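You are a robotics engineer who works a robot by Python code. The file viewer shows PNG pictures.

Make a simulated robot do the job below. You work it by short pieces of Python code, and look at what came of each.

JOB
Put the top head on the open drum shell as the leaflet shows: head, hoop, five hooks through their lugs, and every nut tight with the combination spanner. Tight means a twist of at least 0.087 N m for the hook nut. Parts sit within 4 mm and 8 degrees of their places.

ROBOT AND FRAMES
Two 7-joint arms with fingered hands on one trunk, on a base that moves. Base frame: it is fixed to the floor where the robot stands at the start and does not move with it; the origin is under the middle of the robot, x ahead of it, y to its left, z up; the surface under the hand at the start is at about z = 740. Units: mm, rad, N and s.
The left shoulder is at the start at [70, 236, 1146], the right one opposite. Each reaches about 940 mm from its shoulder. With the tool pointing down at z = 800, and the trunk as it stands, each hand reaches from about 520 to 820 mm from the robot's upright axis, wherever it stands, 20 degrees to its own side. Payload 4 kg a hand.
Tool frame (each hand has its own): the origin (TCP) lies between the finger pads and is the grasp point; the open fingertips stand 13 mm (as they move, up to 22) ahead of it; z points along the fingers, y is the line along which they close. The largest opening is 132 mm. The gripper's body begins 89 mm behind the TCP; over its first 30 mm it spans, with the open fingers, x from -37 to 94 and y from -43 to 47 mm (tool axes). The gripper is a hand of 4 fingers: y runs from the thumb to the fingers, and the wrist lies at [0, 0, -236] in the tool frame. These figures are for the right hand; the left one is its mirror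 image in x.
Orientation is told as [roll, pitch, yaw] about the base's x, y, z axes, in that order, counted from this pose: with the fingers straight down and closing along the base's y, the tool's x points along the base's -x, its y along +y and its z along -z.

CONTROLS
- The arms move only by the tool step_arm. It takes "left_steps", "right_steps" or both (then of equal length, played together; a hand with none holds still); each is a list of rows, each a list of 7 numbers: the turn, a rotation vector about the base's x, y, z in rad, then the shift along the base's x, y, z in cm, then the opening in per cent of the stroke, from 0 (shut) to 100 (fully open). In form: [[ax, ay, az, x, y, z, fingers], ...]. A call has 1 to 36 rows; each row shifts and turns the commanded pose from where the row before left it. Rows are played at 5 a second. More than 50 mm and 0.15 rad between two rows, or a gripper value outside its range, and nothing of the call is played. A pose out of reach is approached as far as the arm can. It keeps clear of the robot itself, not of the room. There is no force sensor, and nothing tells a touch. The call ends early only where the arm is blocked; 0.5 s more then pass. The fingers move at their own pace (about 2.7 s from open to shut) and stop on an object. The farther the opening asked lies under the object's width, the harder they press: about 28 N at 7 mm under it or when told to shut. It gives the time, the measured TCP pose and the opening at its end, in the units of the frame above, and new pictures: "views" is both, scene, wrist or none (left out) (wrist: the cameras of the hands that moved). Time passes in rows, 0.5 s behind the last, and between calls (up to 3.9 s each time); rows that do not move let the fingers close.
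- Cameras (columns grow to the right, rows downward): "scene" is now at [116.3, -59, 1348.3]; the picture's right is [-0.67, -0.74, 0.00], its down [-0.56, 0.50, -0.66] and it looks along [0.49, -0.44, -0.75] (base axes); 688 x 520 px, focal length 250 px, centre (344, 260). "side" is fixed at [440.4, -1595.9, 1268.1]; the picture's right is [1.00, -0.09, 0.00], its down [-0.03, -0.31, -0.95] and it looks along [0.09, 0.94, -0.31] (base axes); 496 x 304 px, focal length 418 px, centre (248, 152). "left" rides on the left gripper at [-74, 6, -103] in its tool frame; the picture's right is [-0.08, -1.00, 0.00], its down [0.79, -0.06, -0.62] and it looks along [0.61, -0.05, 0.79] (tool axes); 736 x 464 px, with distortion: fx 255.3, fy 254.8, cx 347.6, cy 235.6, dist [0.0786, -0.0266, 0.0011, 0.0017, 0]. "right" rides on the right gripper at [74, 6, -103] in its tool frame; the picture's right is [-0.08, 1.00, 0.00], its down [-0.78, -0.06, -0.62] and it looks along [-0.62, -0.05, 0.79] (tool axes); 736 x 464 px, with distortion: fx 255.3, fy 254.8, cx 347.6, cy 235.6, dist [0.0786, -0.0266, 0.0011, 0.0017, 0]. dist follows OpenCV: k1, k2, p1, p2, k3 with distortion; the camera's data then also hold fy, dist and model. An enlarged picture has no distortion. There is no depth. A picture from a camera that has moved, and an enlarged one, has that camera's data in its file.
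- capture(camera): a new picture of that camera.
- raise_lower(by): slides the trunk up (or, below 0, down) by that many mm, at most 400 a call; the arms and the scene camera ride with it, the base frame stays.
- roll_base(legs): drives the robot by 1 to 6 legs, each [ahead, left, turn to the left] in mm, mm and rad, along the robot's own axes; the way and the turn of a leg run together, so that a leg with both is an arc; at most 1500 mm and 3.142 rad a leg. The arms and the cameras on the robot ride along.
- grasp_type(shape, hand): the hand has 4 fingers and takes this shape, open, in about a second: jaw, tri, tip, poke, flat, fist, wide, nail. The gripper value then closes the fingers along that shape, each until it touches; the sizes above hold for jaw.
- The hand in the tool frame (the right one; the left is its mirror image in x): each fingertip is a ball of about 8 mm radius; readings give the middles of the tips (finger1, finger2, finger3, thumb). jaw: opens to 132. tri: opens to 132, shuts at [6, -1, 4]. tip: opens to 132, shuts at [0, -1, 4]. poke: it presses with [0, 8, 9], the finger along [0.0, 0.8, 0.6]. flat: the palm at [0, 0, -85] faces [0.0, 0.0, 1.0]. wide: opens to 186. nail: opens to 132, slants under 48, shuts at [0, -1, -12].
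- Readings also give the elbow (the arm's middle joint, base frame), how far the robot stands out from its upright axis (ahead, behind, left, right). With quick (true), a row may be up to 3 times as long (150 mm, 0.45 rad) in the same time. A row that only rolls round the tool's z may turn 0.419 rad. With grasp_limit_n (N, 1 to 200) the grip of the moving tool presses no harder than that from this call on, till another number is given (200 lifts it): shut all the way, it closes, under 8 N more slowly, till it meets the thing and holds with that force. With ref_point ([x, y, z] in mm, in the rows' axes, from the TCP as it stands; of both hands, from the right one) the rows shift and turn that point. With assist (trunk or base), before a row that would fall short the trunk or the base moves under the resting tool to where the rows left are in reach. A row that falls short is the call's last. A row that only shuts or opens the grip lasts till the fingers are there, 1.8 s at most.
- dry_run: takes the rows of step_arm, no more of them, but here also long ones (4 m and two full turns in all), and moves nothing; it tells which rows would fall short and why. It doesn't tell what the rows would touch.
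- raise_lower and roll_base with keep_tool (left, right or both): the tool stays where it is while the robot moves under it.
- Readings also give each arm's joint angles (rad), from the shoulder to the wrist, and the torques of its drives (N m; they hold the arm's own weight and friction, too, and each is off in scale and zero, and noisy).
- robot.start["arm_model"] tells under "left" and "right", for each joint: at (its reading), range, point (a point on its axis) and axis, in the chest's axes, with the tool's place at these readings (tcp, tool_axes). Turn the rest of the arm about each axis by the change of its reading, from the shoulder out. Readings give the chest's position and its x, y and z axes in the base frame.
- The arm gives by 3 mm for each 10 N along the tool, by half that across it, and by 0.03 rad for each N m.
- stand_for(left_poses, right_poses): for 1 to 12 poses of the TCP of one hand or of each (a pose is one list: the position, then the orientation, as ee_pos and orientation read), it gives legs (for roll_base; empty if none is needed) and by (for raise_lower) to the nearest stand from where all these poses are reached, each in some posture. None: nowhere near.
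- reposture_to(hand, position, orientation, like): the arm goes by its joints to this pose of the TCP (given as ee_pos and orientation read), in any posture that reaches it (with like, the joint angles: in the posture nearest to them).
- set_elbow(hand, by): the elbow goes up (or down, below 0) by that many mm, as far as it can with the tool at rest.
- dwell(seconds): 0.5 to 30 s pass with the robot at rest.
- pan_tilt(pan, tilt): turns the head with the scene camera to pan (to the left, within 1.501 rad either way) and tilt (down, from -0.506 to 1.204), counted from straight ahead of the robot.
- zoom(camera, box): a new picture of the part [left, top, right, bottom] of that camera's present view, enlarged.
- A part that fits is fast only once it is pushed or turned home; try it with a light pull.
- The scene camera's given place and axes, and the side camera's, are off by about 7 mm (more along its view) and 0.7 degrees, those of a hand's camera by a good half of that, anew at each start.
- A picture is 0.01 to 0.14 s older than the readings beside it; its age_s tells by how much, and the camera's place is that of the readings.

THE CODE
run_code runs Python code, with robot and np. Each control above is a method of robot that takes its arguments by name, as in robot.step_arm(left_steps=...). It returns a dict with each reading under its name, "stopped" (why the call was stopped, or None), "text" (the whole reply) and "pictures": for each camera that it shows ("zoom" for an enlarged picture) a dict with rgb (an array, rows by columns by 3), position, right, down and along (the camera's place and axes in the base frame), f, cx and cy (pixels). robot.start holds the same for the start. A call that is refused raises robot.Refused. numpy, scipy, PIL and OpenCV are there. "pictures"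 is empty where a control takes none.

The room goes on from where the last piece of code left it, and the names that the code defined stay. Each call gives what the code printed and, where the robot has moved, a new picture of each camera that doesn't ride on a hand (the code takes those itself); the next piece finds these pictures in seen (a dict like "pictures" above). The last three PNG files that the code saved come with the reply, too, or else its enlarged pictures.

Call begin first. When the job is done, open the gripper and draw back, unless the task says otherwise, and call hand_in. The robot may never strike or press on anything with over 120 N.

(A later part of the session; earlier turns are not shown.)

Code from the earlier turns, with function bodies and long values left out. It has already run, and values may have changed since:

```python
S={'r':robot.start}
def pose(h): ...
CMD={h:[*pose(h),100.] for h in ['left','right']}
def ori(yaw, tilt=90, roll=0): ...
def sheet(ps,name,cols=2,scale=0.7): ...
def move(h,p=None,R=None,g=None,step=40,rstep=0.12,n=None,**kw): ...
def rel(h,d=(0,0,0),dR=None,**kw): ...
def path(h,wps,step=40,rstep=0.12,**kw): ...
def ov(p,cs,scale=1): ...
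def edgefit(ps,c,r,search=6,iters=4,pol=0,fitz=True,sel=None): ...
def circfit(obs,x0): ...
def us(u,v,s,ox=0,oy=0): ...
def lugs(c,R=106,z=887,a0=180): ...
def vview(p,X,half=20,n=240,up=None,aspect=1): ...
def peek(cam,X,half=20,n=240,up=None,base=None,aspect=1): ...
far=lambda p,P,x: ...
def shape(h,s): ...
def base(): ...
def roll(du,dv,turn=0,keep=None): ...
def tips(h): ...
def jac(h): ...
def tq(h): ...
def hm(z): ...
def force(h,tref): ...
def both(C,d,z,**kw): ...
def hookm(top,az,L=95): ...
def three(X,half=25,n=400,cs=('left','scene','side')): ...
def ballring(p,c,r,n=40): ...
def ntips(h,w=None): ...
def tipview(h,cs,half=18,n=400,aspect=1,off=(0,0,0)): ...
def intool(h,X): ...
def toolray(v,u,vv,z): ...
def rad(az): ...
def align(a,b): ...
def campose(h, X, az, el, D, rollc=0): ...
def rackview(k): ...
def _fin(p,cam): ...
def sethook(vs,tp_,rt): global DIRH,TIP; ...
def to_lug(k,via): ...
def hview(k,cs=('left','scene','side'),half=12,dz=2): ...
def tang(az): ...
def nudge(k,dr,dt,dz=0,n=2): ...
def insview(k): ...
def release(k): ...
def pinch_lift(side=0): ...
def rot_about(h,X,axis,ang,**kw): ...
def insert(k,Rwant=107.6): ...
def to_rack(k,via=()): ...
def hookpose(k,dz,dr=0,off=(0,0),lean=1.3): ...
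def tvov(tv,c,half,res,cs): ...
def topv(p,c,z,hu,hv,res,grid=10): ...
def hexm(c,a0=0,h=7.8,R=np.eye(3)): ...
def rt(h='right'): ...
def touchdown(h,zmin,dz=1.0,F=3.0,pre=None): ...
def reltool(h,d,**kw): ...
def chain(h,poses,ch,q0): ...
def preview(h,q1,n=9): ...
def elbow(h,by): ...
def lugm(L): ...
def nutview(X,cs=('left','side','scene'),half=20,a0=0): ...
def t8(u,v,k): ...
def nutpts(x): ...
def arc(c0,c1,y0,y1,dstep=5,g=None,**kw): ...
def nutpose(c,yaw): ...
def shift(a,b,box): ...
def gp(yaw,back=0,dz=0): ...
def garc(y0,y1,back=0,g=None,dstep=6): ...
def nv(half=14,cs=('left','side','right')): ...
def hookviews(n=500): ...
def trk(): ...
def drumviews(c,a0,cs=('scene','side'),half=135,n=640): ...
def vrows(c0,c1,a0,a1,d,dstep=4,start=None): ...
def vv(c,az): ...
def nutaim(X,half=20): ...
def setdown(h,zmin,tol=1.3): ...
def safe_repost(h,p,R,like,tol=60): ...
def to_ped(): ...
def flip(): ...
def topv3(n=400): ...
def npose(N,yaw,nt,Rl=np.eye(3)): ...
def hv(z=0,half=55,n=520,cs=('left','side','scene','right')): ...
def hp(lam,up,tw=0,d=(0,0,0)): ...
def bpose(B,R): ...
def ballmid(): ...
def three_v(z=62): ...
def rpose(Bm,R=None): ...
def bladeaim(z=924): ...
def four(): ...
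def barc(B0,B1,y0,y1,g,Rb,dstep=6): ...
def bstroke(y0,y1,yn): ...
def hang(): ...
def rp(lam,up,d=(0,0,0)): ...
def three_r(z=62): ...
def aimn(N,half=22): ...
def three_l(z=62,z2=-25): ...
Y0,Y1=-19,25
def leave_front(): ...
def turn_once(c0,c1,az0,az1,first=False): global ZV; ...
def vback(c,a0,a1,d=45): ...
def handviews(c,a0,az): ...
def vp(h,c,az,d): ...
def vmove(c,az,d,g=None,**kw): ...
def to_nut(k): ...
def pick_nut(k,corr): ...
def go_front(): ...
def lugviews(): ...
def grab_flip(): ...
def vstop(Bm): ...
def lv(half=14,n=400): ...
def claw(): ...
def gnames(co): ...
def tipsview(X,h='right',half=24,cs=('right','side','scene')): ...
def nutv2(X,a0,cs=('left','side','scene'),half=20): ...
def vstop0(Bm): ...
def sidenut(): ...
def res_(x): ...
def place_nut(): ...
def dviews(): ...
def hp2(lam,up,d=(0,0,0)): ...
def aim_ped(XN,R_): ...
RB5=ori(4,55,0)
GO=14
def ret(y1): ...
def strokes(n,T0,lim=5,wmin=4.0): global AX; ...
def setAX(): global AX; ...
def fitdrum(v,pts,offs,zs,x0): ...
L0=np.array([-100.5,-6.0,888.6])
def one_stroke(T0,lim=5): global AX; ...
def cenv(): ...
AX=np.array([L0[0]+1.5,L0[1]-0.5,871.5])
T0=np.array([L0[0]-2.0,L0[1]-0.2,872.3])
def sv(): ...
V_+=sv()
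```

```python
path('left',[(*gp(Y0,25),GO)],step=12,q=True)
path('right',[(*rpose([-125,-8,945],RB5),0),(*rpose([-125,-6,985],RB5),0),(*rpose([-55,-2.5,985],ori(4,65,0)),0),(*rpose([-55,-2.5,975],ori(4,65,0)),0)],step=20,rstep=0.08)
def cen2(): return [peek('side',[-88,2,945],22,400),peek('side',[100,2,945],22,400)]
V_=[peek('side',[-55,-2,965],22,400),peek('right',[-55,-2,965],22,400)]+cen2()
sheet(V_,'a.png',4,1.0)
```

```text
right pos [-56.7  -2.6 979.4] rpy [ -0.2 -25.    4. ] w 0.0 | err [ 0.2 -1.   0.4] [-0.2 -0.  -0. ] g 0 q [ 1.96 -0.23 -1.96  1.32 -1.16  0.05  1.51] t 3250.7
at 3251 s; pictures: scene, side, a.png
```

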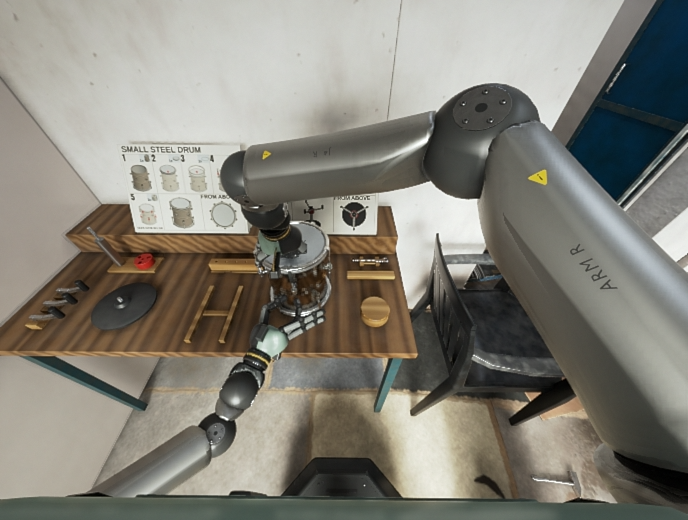

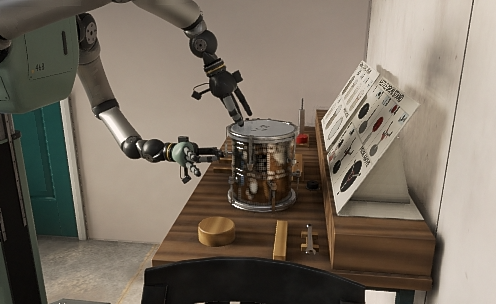

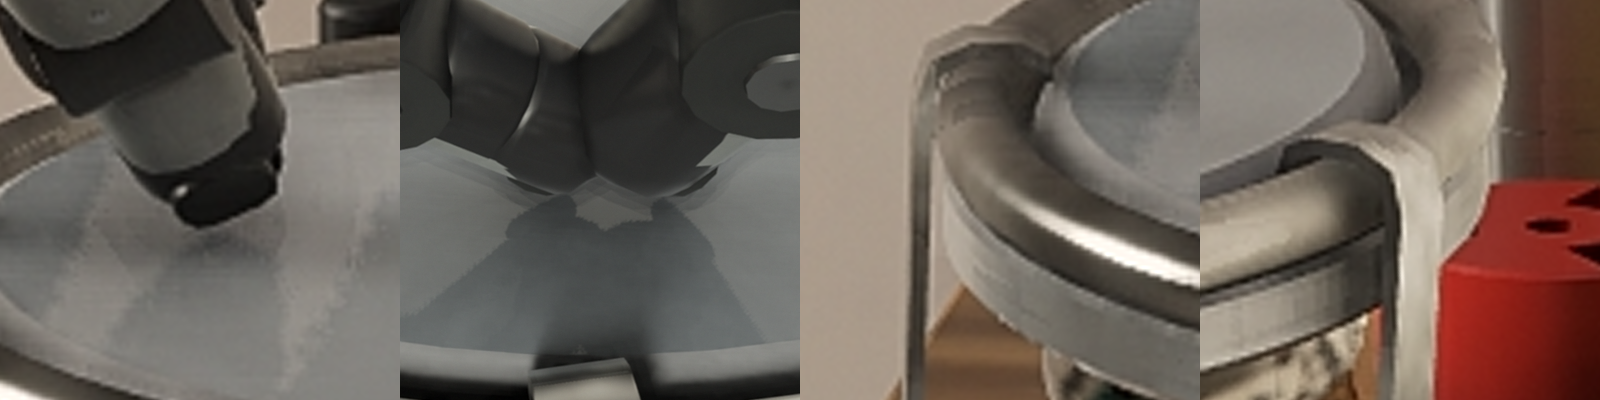

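```python
setdown('right',CMD['right'][0][2]-5)
V_=[peek('side',[-55,-2,965],22,400),peek('right',[-55,-2,965],22,400)]+cen2()
sheet(V_,'a.png',4,1.0)
```

```text
z 978.0 977.4 f -0.4 | z 977.0 977.7 f 1.5 | z 976.0 977.3 f 3.8 | z 975.0 977.2 f 7.0 | z 974.0 977.1 f 8.1 |
at 3254 s; pictures: scene, side, a.png
```

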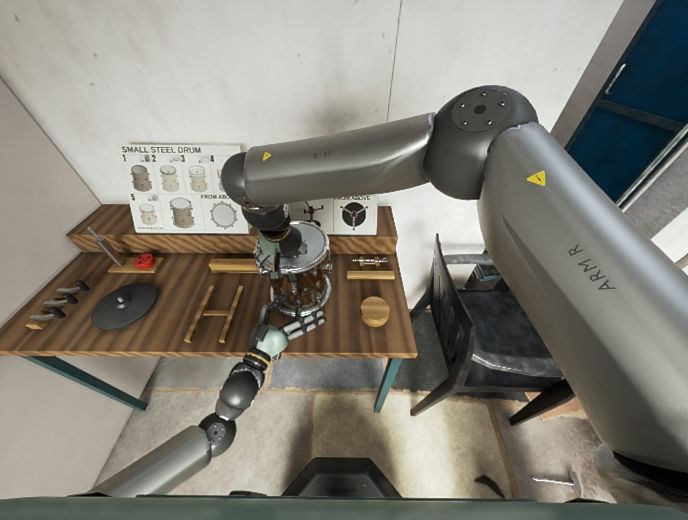

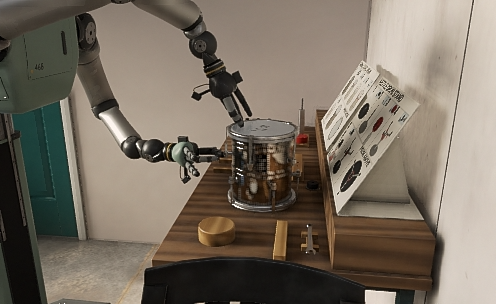

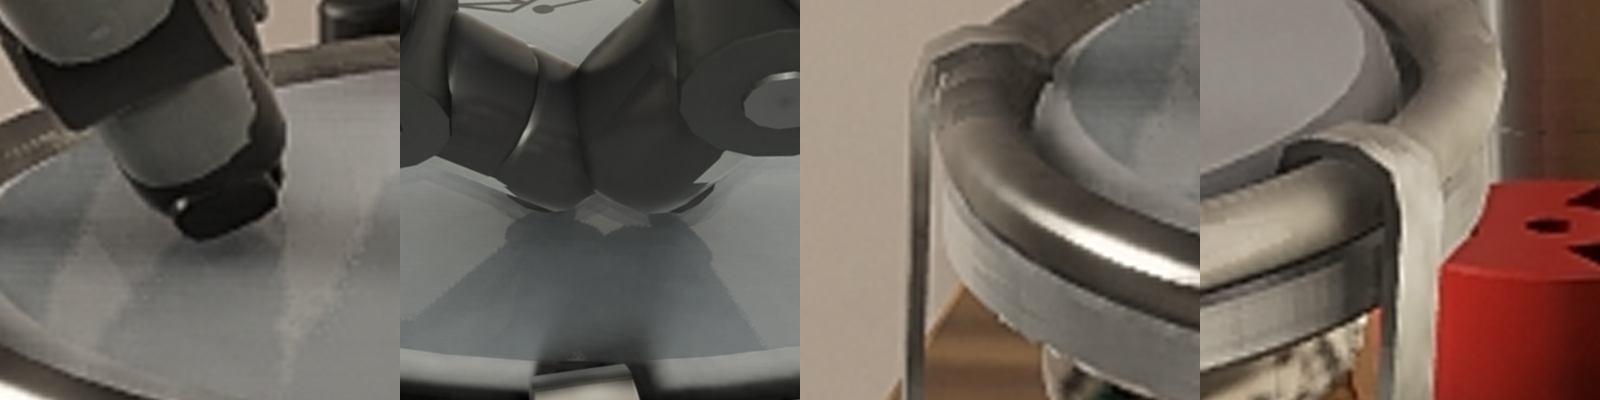

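```python
rel('right',[0,0,1.5],n=1,q=True); V_=[]
for d_ in (2.0,1.2):
    rel('right',[-d_,0,0],n=2); V_+=[peek('side',[-55,-2,965],22,400),sidenut()]+cen2()
sheet(V_,'a.png',4,1.0)
```

```text
right pos [-58.8  -2.8 977.1] rpy [ -0.2 -25.3   3.9] w 0.0 | err [ 0.1 -1.2  1.6] [-0.1 -0.3 -0.1] g 0 q [ 1.96 -0.23 -1.96  1.33 -1.16  0.04  1.52] t 3254.5
right pos [-59.5  -3.6 976.9] rpy [ -0.2 -25.3   3.9] w 0.0 | err [ 0.6 -1.9  1.4] [-0.1 -0.3 -0.1] g 0 q [ 1.96 -0.22 -1.96  1.34 -1.16  0.04  1.52] t 3255.0
at 3255 s; pictures: scene, side, a.png
```

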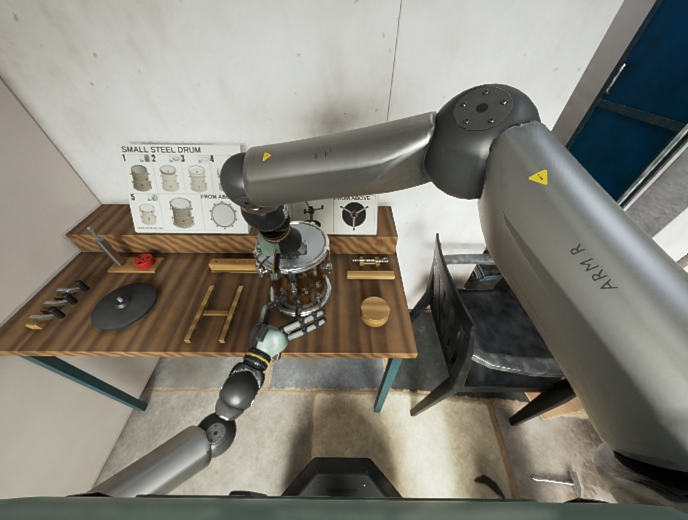

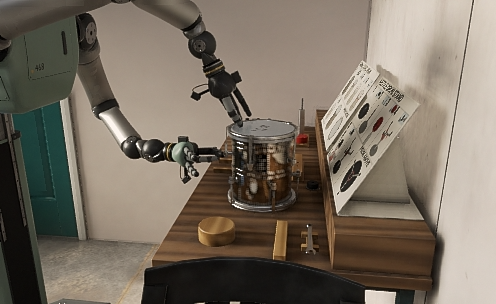

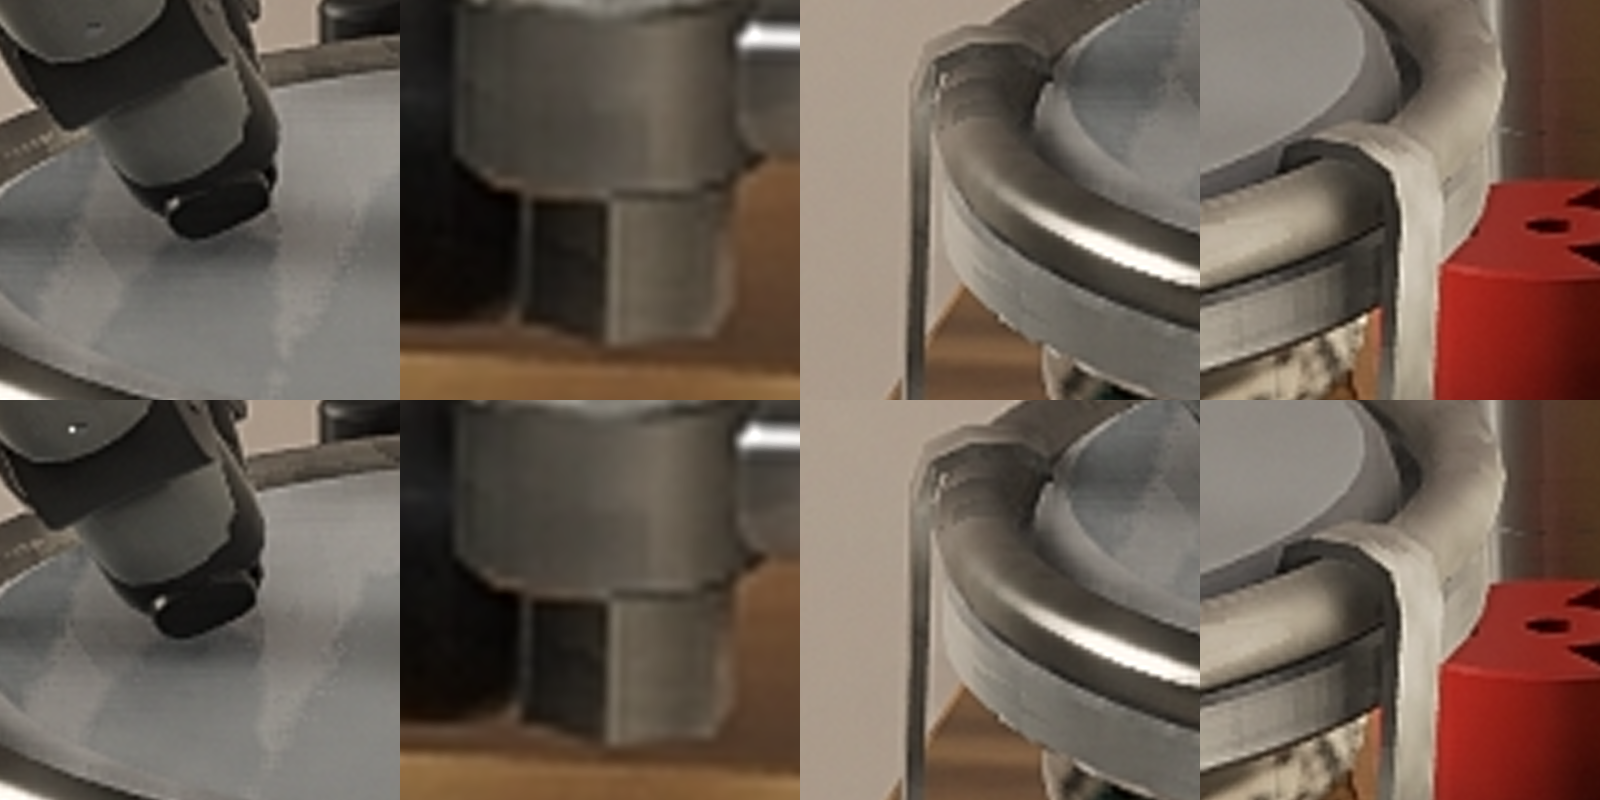

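```python
path('right',[(*rpose([-58,-2.5,988],ori(4,65,0)),0),(*rpose([-125,-6,988],RB5),16),(*rpose([-125,-7,945],RB5),16),(*rpose([-110,-7,936],RB5),16),(*rpose([-95.5,-7,928.5],RB5),16)],step=15,rstep=0.08,q=True)
A_=[bladeaim(928)[0],claw()]+cen2()
move('right',g=0,n=4,grasp_limit_n=8)
rel('right',[-4,0,-0.5],n=4)
B_=[bladeaim(928)[0],claw()]+cen2()
sheet(A_+B_,'a.png',4,1.0)
```

```text
right pos [-99.1  -6.1 930.9] rpy [ -0.1 -35.2   4.2] w 4.6 | err [-1.   0.1 -1.2] [-0.1 -0.2  0.1] g 0 q [ 1.94 -0.26 -2.03  1.6  -1.14 -0.26  1.79] t 3260.9
right pos [-102.1   -6.4  932. ] rpy [ -0.1 -35.3   4.2] w 4.2 | err [-0.  -0.2  0.4] [-0.1 -0.3  0.1] g 0 q [ 1.94 -0.26 -2.03  1.61 -1.15 -0.26  1.81] t 3262.1
at 3262 s; pictures: scene, side, a.png
```

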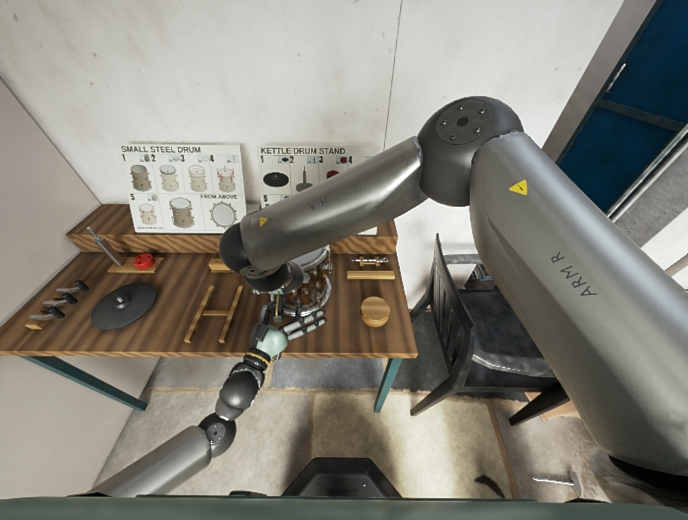

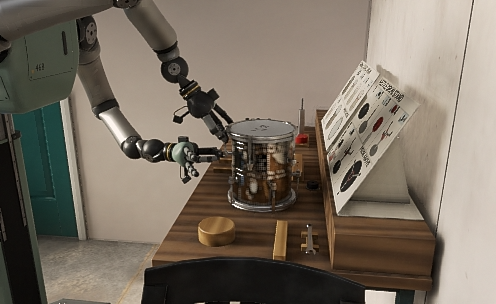

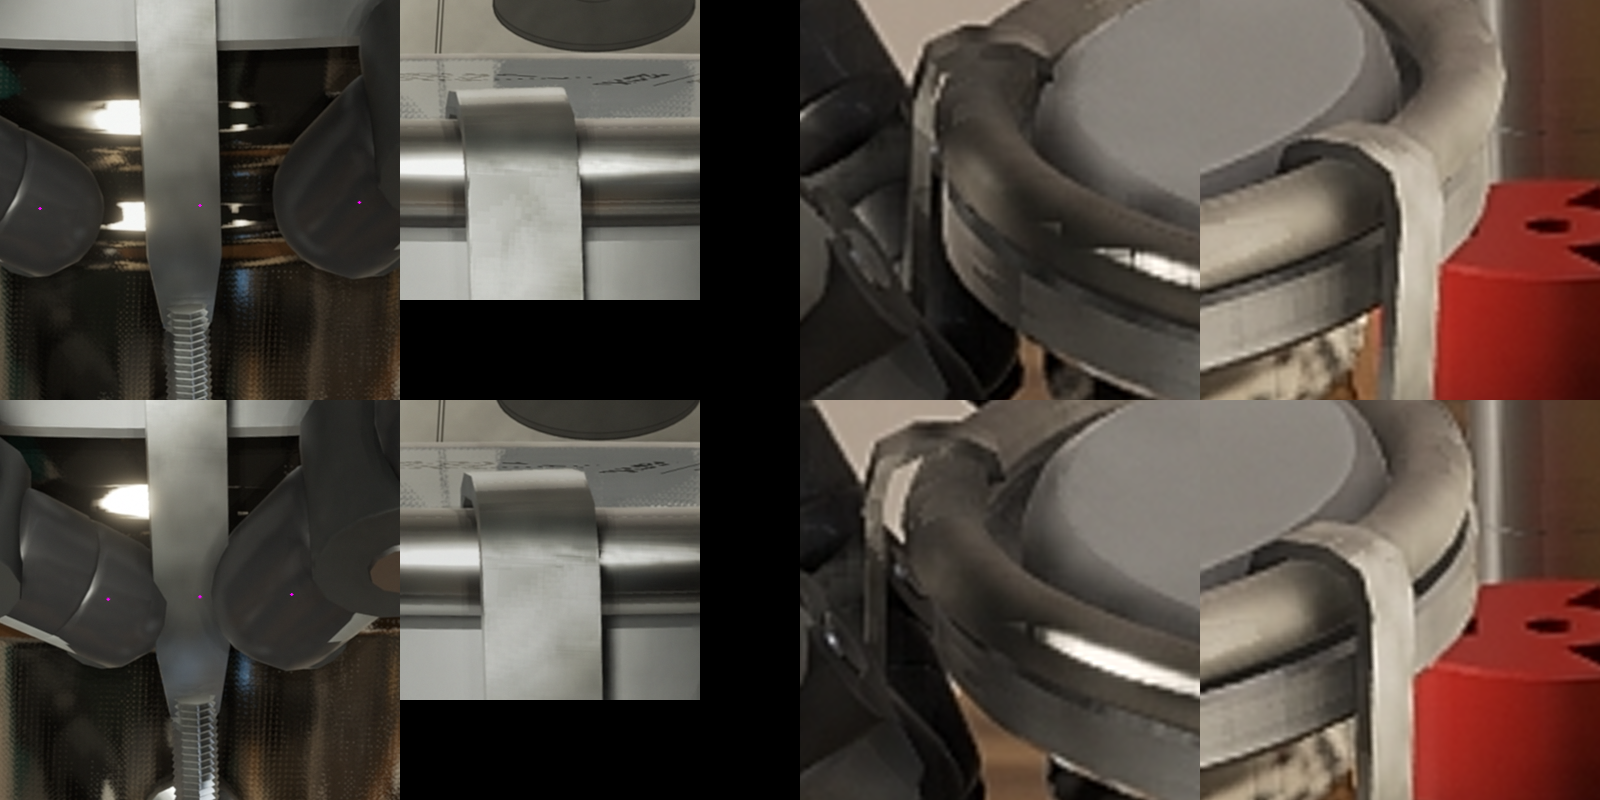

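```python
move('right',g=20,n=3,q=True)
path('right',[(*rpose([-112,-7,940],RB5),20)],step=8,q=True)
path('left',[(*gp(Y0,8),GO),(*gp(Y0),GO,2),(None,None,GO,1)],step=8,q=True)
def sv(): return [sidenut(),peek('left',L0+[1,0,-13],12,400),peek('right',L0+[4,0,72],12,400),peek('side',[-88,2,945],22,400)]
V_=sv()
strokes(3,T0,lim=3,wmin=2.0); V_+=sv()
strokes(3,T0,lim=3,wmin=2.0); V_+=sv()
sheet(V_,'a.png',4,1.0)
```

```text
w [3.0, 4.7, 6.1] zend [873.0, 872.4, 872.5] mean e [-0.1 -0.2  0.2] AX [-98.8  -6.5 876.9]
w [5.6, 7.9, 5.8] zend [873.4, 870.8, 871.3] mean e [ 0.2 -0.6  0.1] AX [-98.5  -7.2 878. ]
at 3308 s; pictures: scene, side, a.png
```

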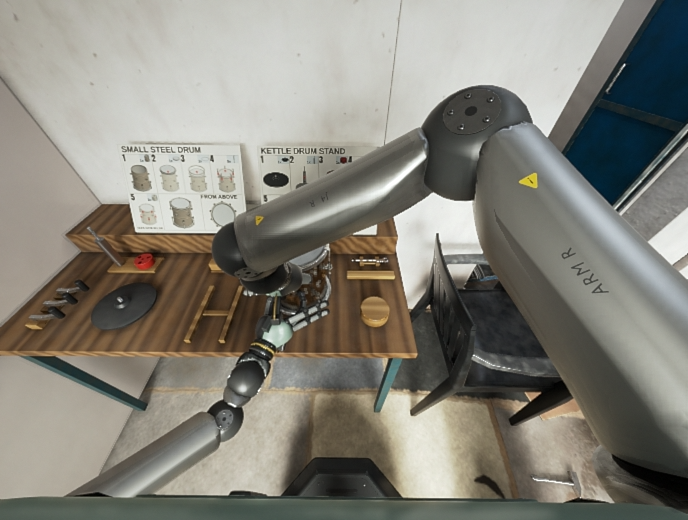

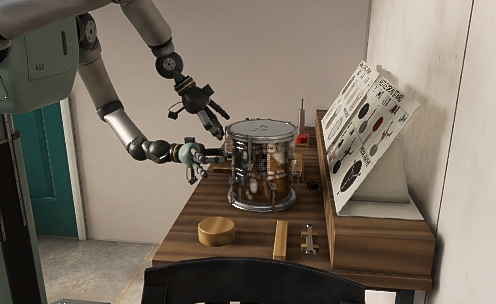

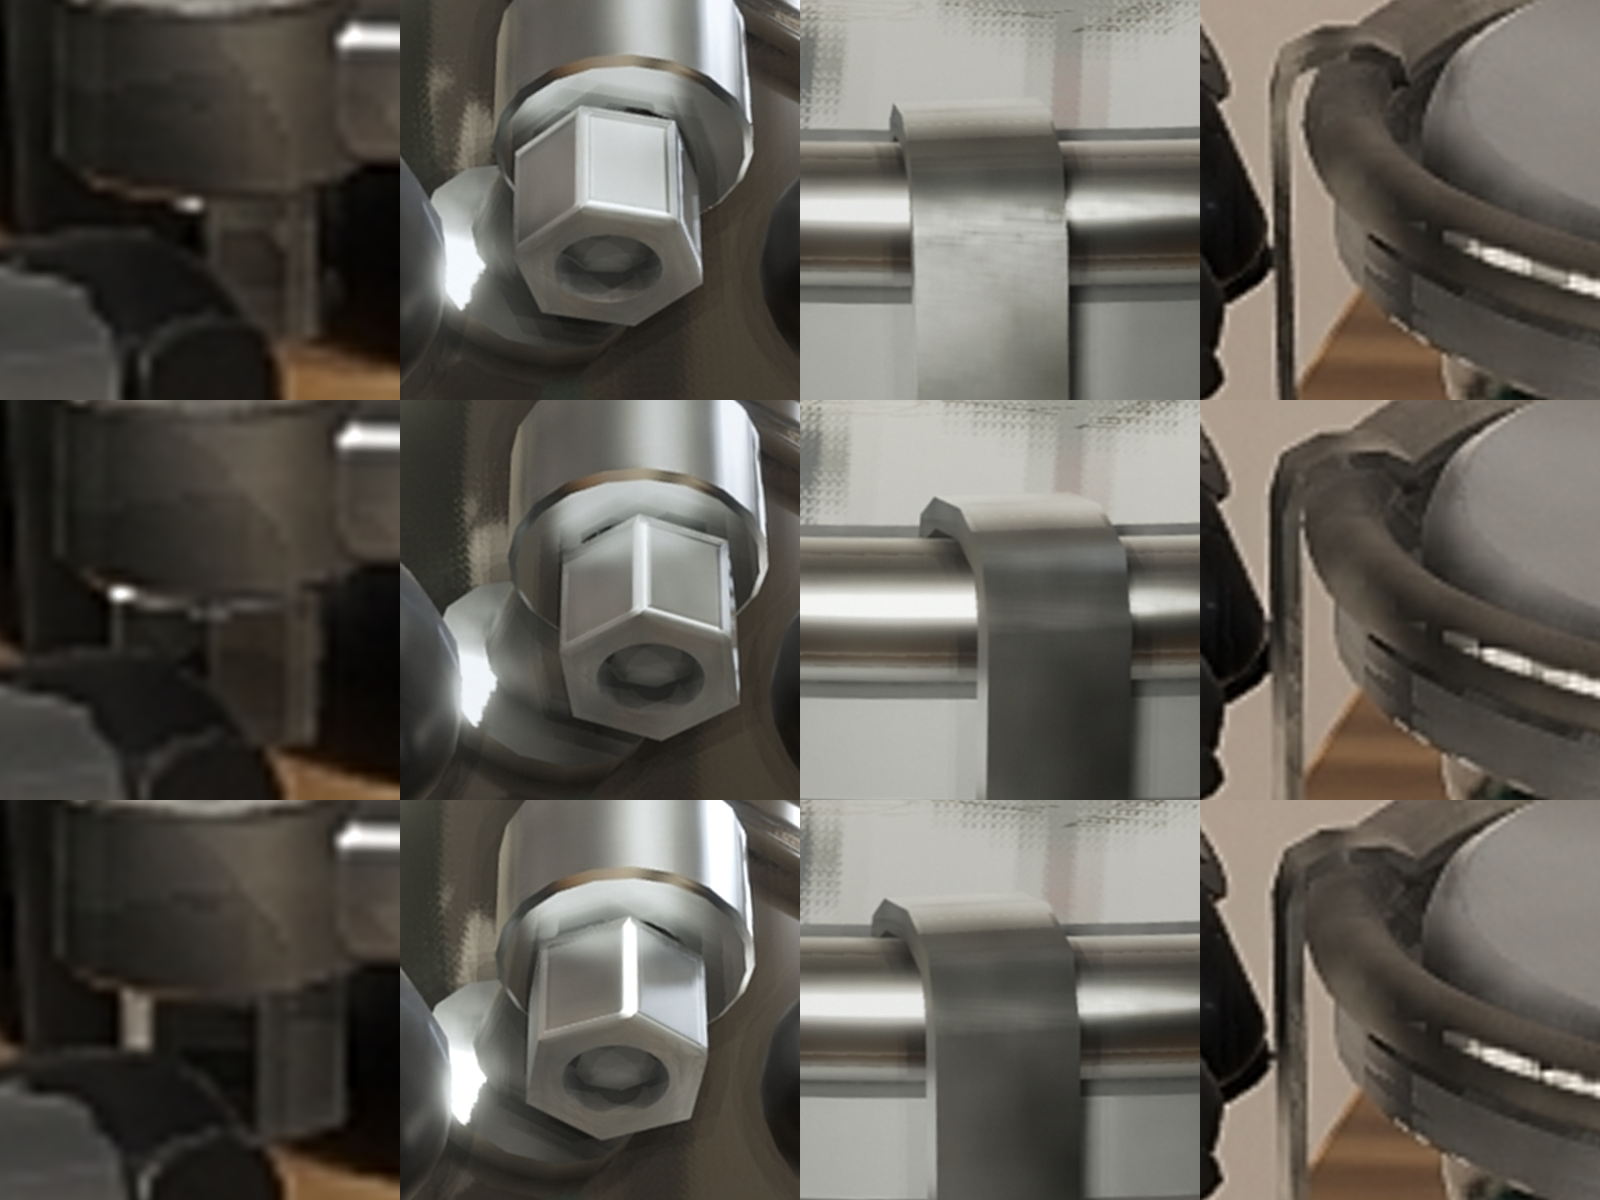

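```python
V_=[]
for k_ in range(3):
    strokes(3,T0,lim=3,wmin=2.0); V_+=sv()
sheet(V_,'a.png',4,1.0)
```

```text
w [6.3, 4.2, 6.3] zend [872.0, 871.6, 872.6] mean e [-0.6 -0.1  1.2] AX [-99.3  -7.2 881. ]
w [5.1, 6.9, 4.5] zend [873.3, 874.2, 872.5] mean e [ 0.4 -0.3  0.7] AX [-98.8  -7.6 883.1]
w [6.6, 4.5, 5.4] zend [871.8, 873.1, 872.6] mean e [-0.7 -0.4  0.2] AX [-99.6  -8.  884.3]
at 3371 s; pictures: scene, side, a.png
```

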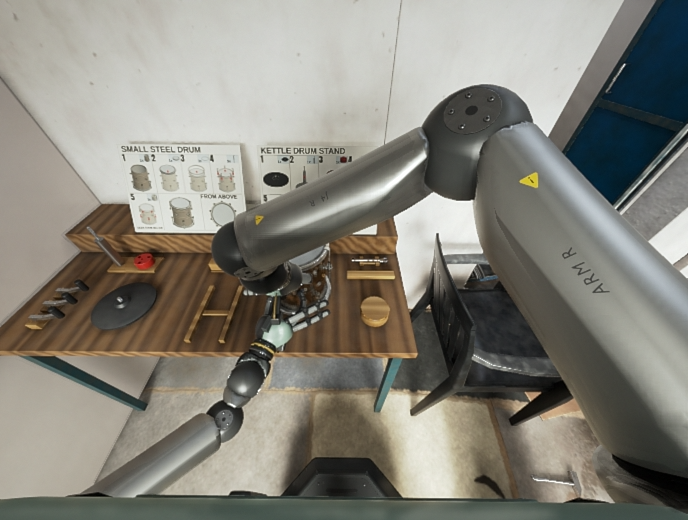

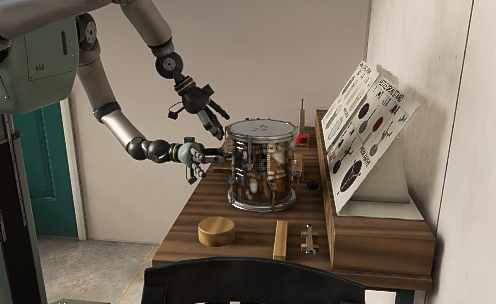

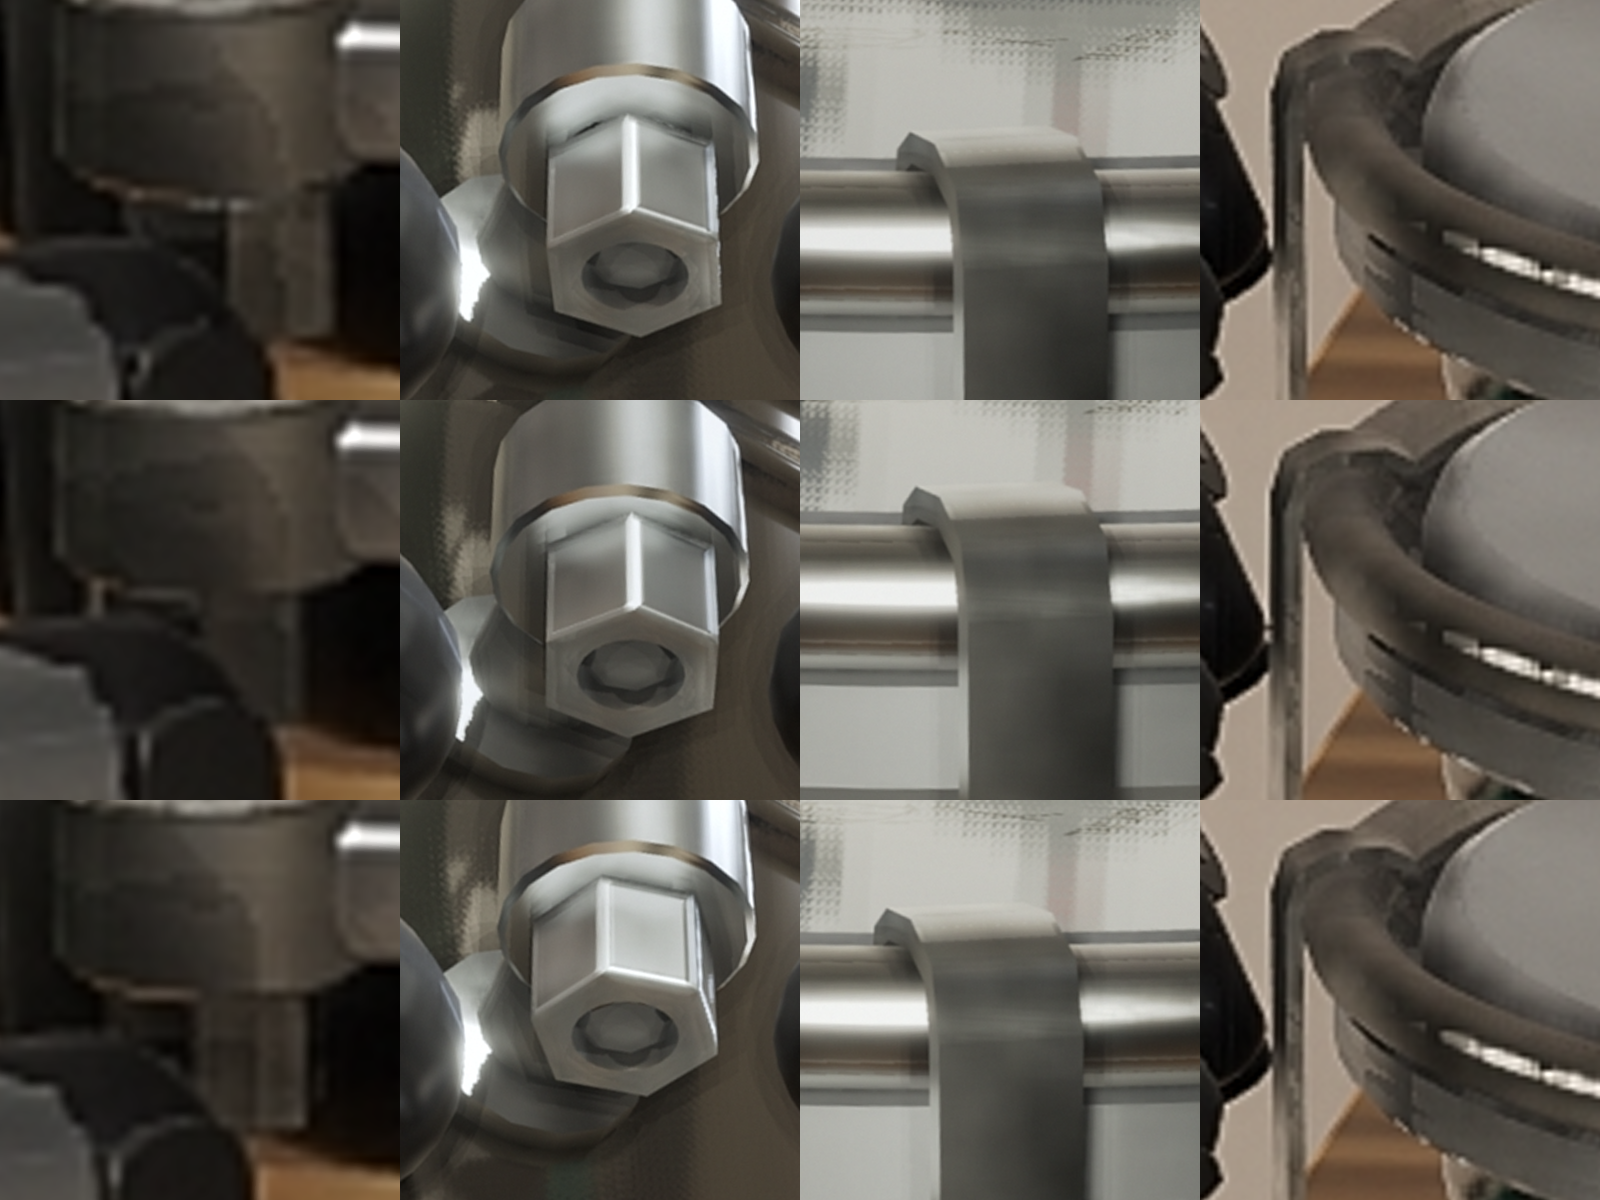

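```python
V_=[]
for k_ in range(4):
    strokes(1,T0,lim=3,wmin=2.0); V_+=sv()
sheet(V_,'a.png',4,0.8)
```

```text
w [5.1] zend [871.9] mean e [ 1.3  0.1 -1. ] AX [-99.1  -8.  884. ]
w [6.1] zend [872.3] mean e [ 0.5 -0.   1.1] AX [-98.9  -8.  885. ]
w [7.3] zend [872.5] mean e [ 0.7 -0.1  2. ] AX [-98.6  -8.  886.5]
w [5.7] zend [872.8] mean e [-0.3 -0.7 -1.2] AX [-98.8  -8.3 886.1]
at 3399 s; pictures: scene, side, a.png
```

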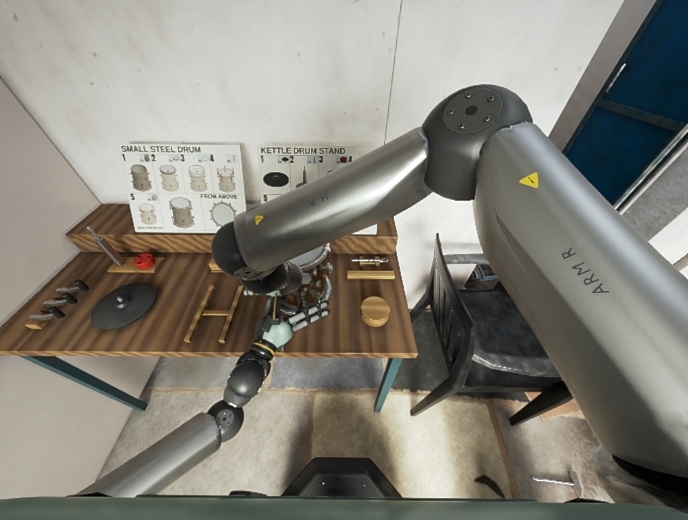

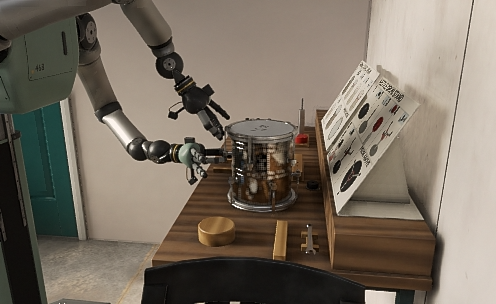

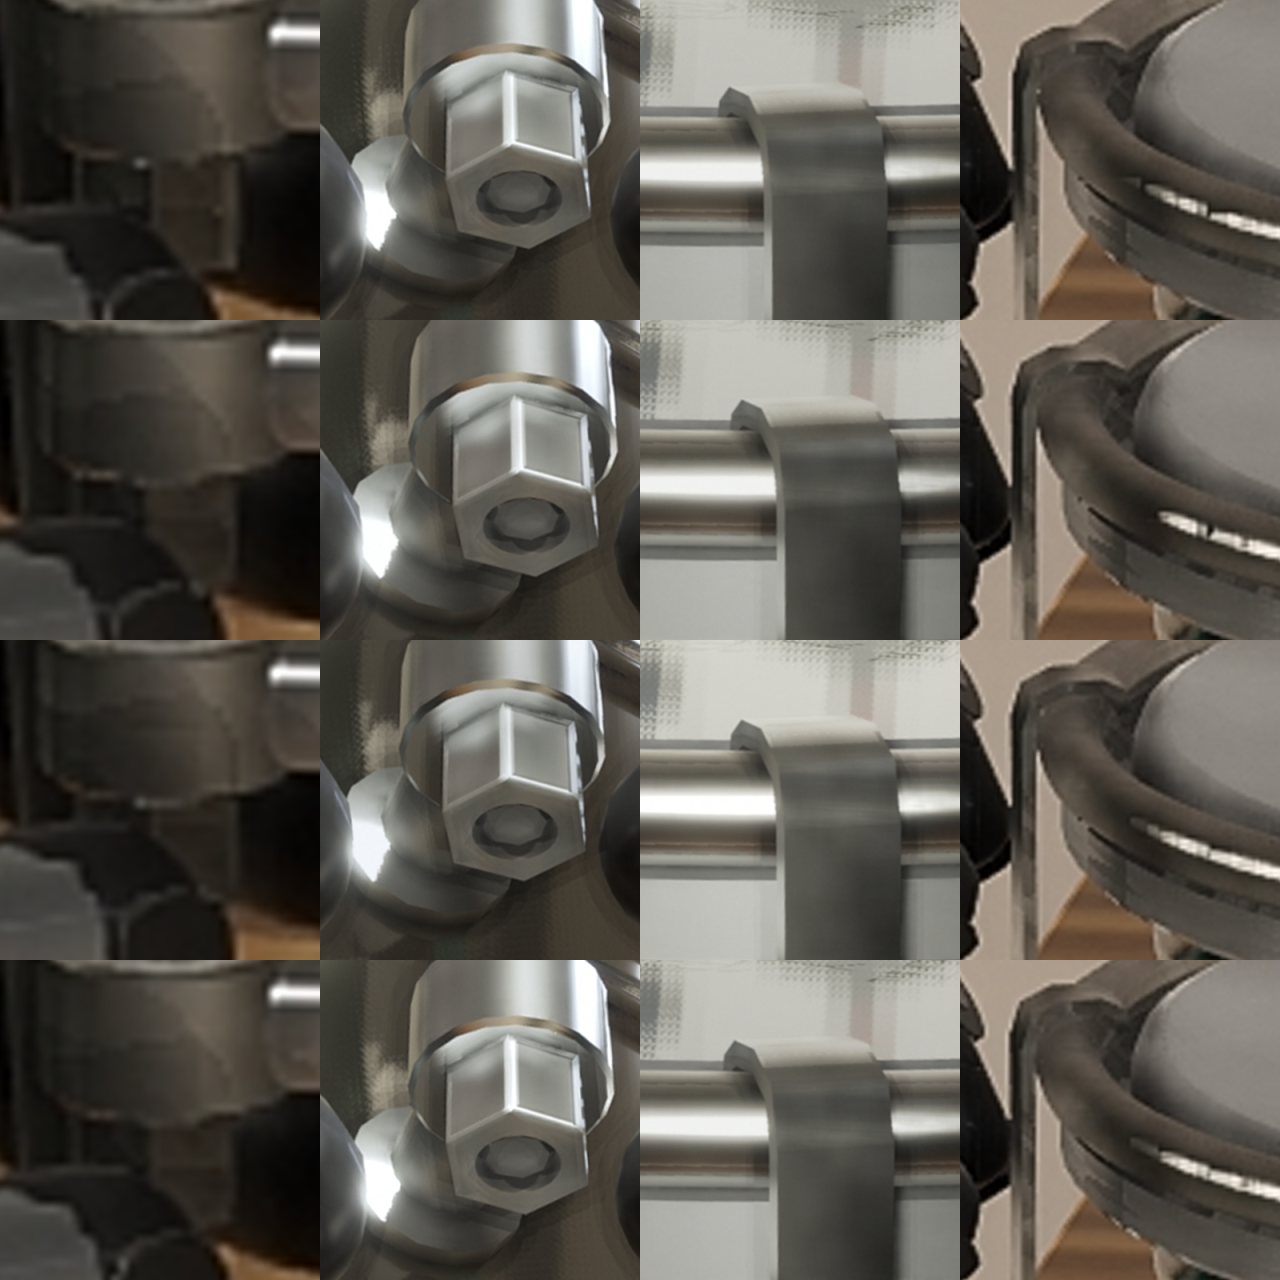

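```python
Bm=np.array([-100.3,-9.0,928.5])
path('right',[(*rpose(Bm+[-12,-3,10],ori(20,55,0)),18),(*rpose(Bm,ori(20,55,0)),18,3)],step=8,rstep=0.08,q=True)
A_=[bladeaim(928)[0],bladeaim(928)[1],claw(),sidenut()]
move('right',g=0,n=4,grasp_limit_n=10)
B_=[bladeaim(928)[0],cen2()[0],claw(),sidenut()]
path('right',[(*rpose(Bm+[0,0,-0.2*i],ori(20-4*i,55,0)),0,1) for i in range(1,6)])
C_=[bladeaim(928)[0],cen2()[0],claw(),sidenut()]
sheet(A_+B_+C_,'a.png',4,1.0)
```

```text
right pos [-105.3   -9.4  932.2] rpy [ -0.1 -35.1  20. ] w 4.1 | err [-2.3 -0.5  0.1] [-0.  -0.1 -0. ] g 0 q [ 1.96 -0.12 -2.05  1.75 -0.95 -0.32  1.51] t 3403.4
right pos [-105.2   -7.5  930.6] rpy [  0.2 -35.   -0. ] w 4.0 | err [-2.3  0.5 -0.5] [0.1 0.  0.1] g 0 q [ 1.92 -0.27 -2.    1.58 -1.21 -0.26  1.86] t 3404.9
at 3405 s; pictures: scene, side, a.png
```

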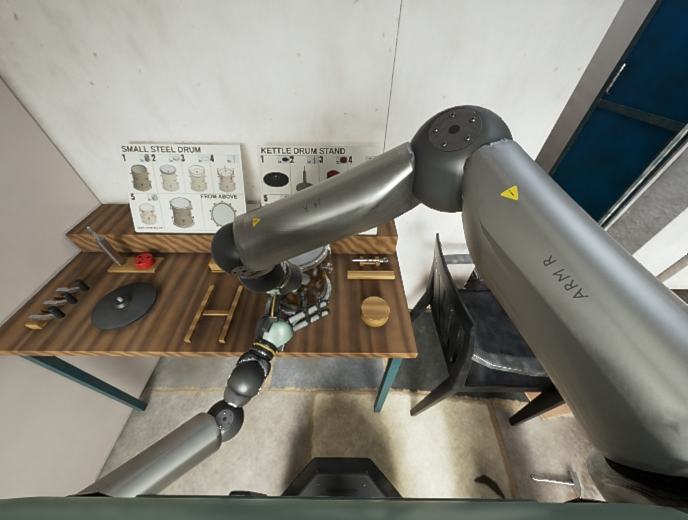

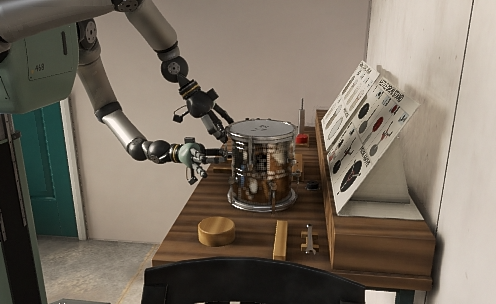

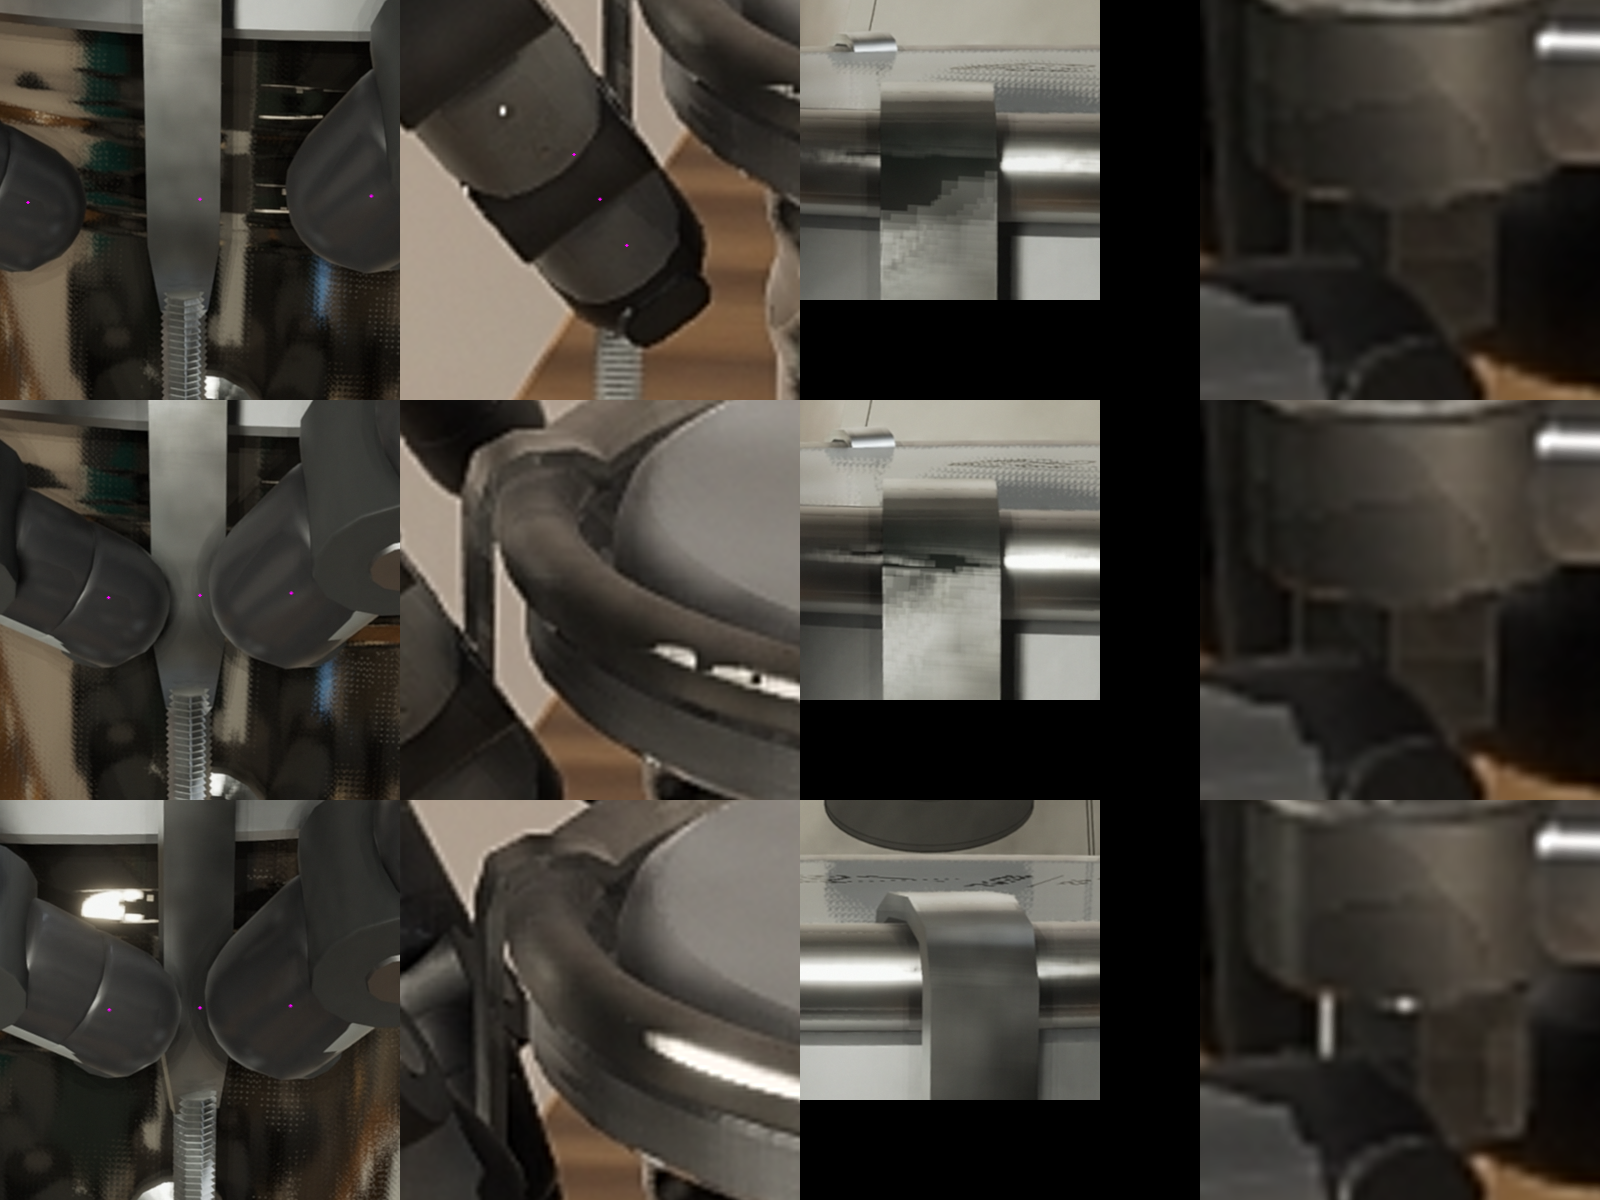

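```python
move('right',g=18,n=3,q=True)
path('right',[(*rpose([-116,-9,950],RB5),18),(None,None,0,3)],step=8,rstep=0.08,q=True,grasp_limit_n=30)
def rstroke(ang,T0,lim=4):
    global AX
    e_=np.array(T0)-pose('left')[0]; AX=AX+np.clip(e_*[0.4,0.4,0.6],-1.3,1.3)+[0,0,0.3]
    path('left',[(*gp(Y0,4),GO,1)]+garc(Y0,Y0+ang,4,GO,dstep=7.5)+[(*gp(Y0+ang,1.5),GO,1),(*gp(Y0+ang),GO,1),(None,None,GO,1)],q=True)
    path('left',[(None,None,0,1),(None,None,0,2)]+garc(Y0+ang,Y0,0,0),q=True,grasp_limit_n=lim); w=S['r']['left_grip_width']
    path('left',[(None,None,GO,1),(None,None,GO,1)],q=True); print('w',w)
V_=sv(); rstroke(35,T0,5); V_+=sv()
sheet(V_,'a.png',4,1.0)
```

```text
w 5.9
at 3417 s; pictures: scene, side, a.png
```

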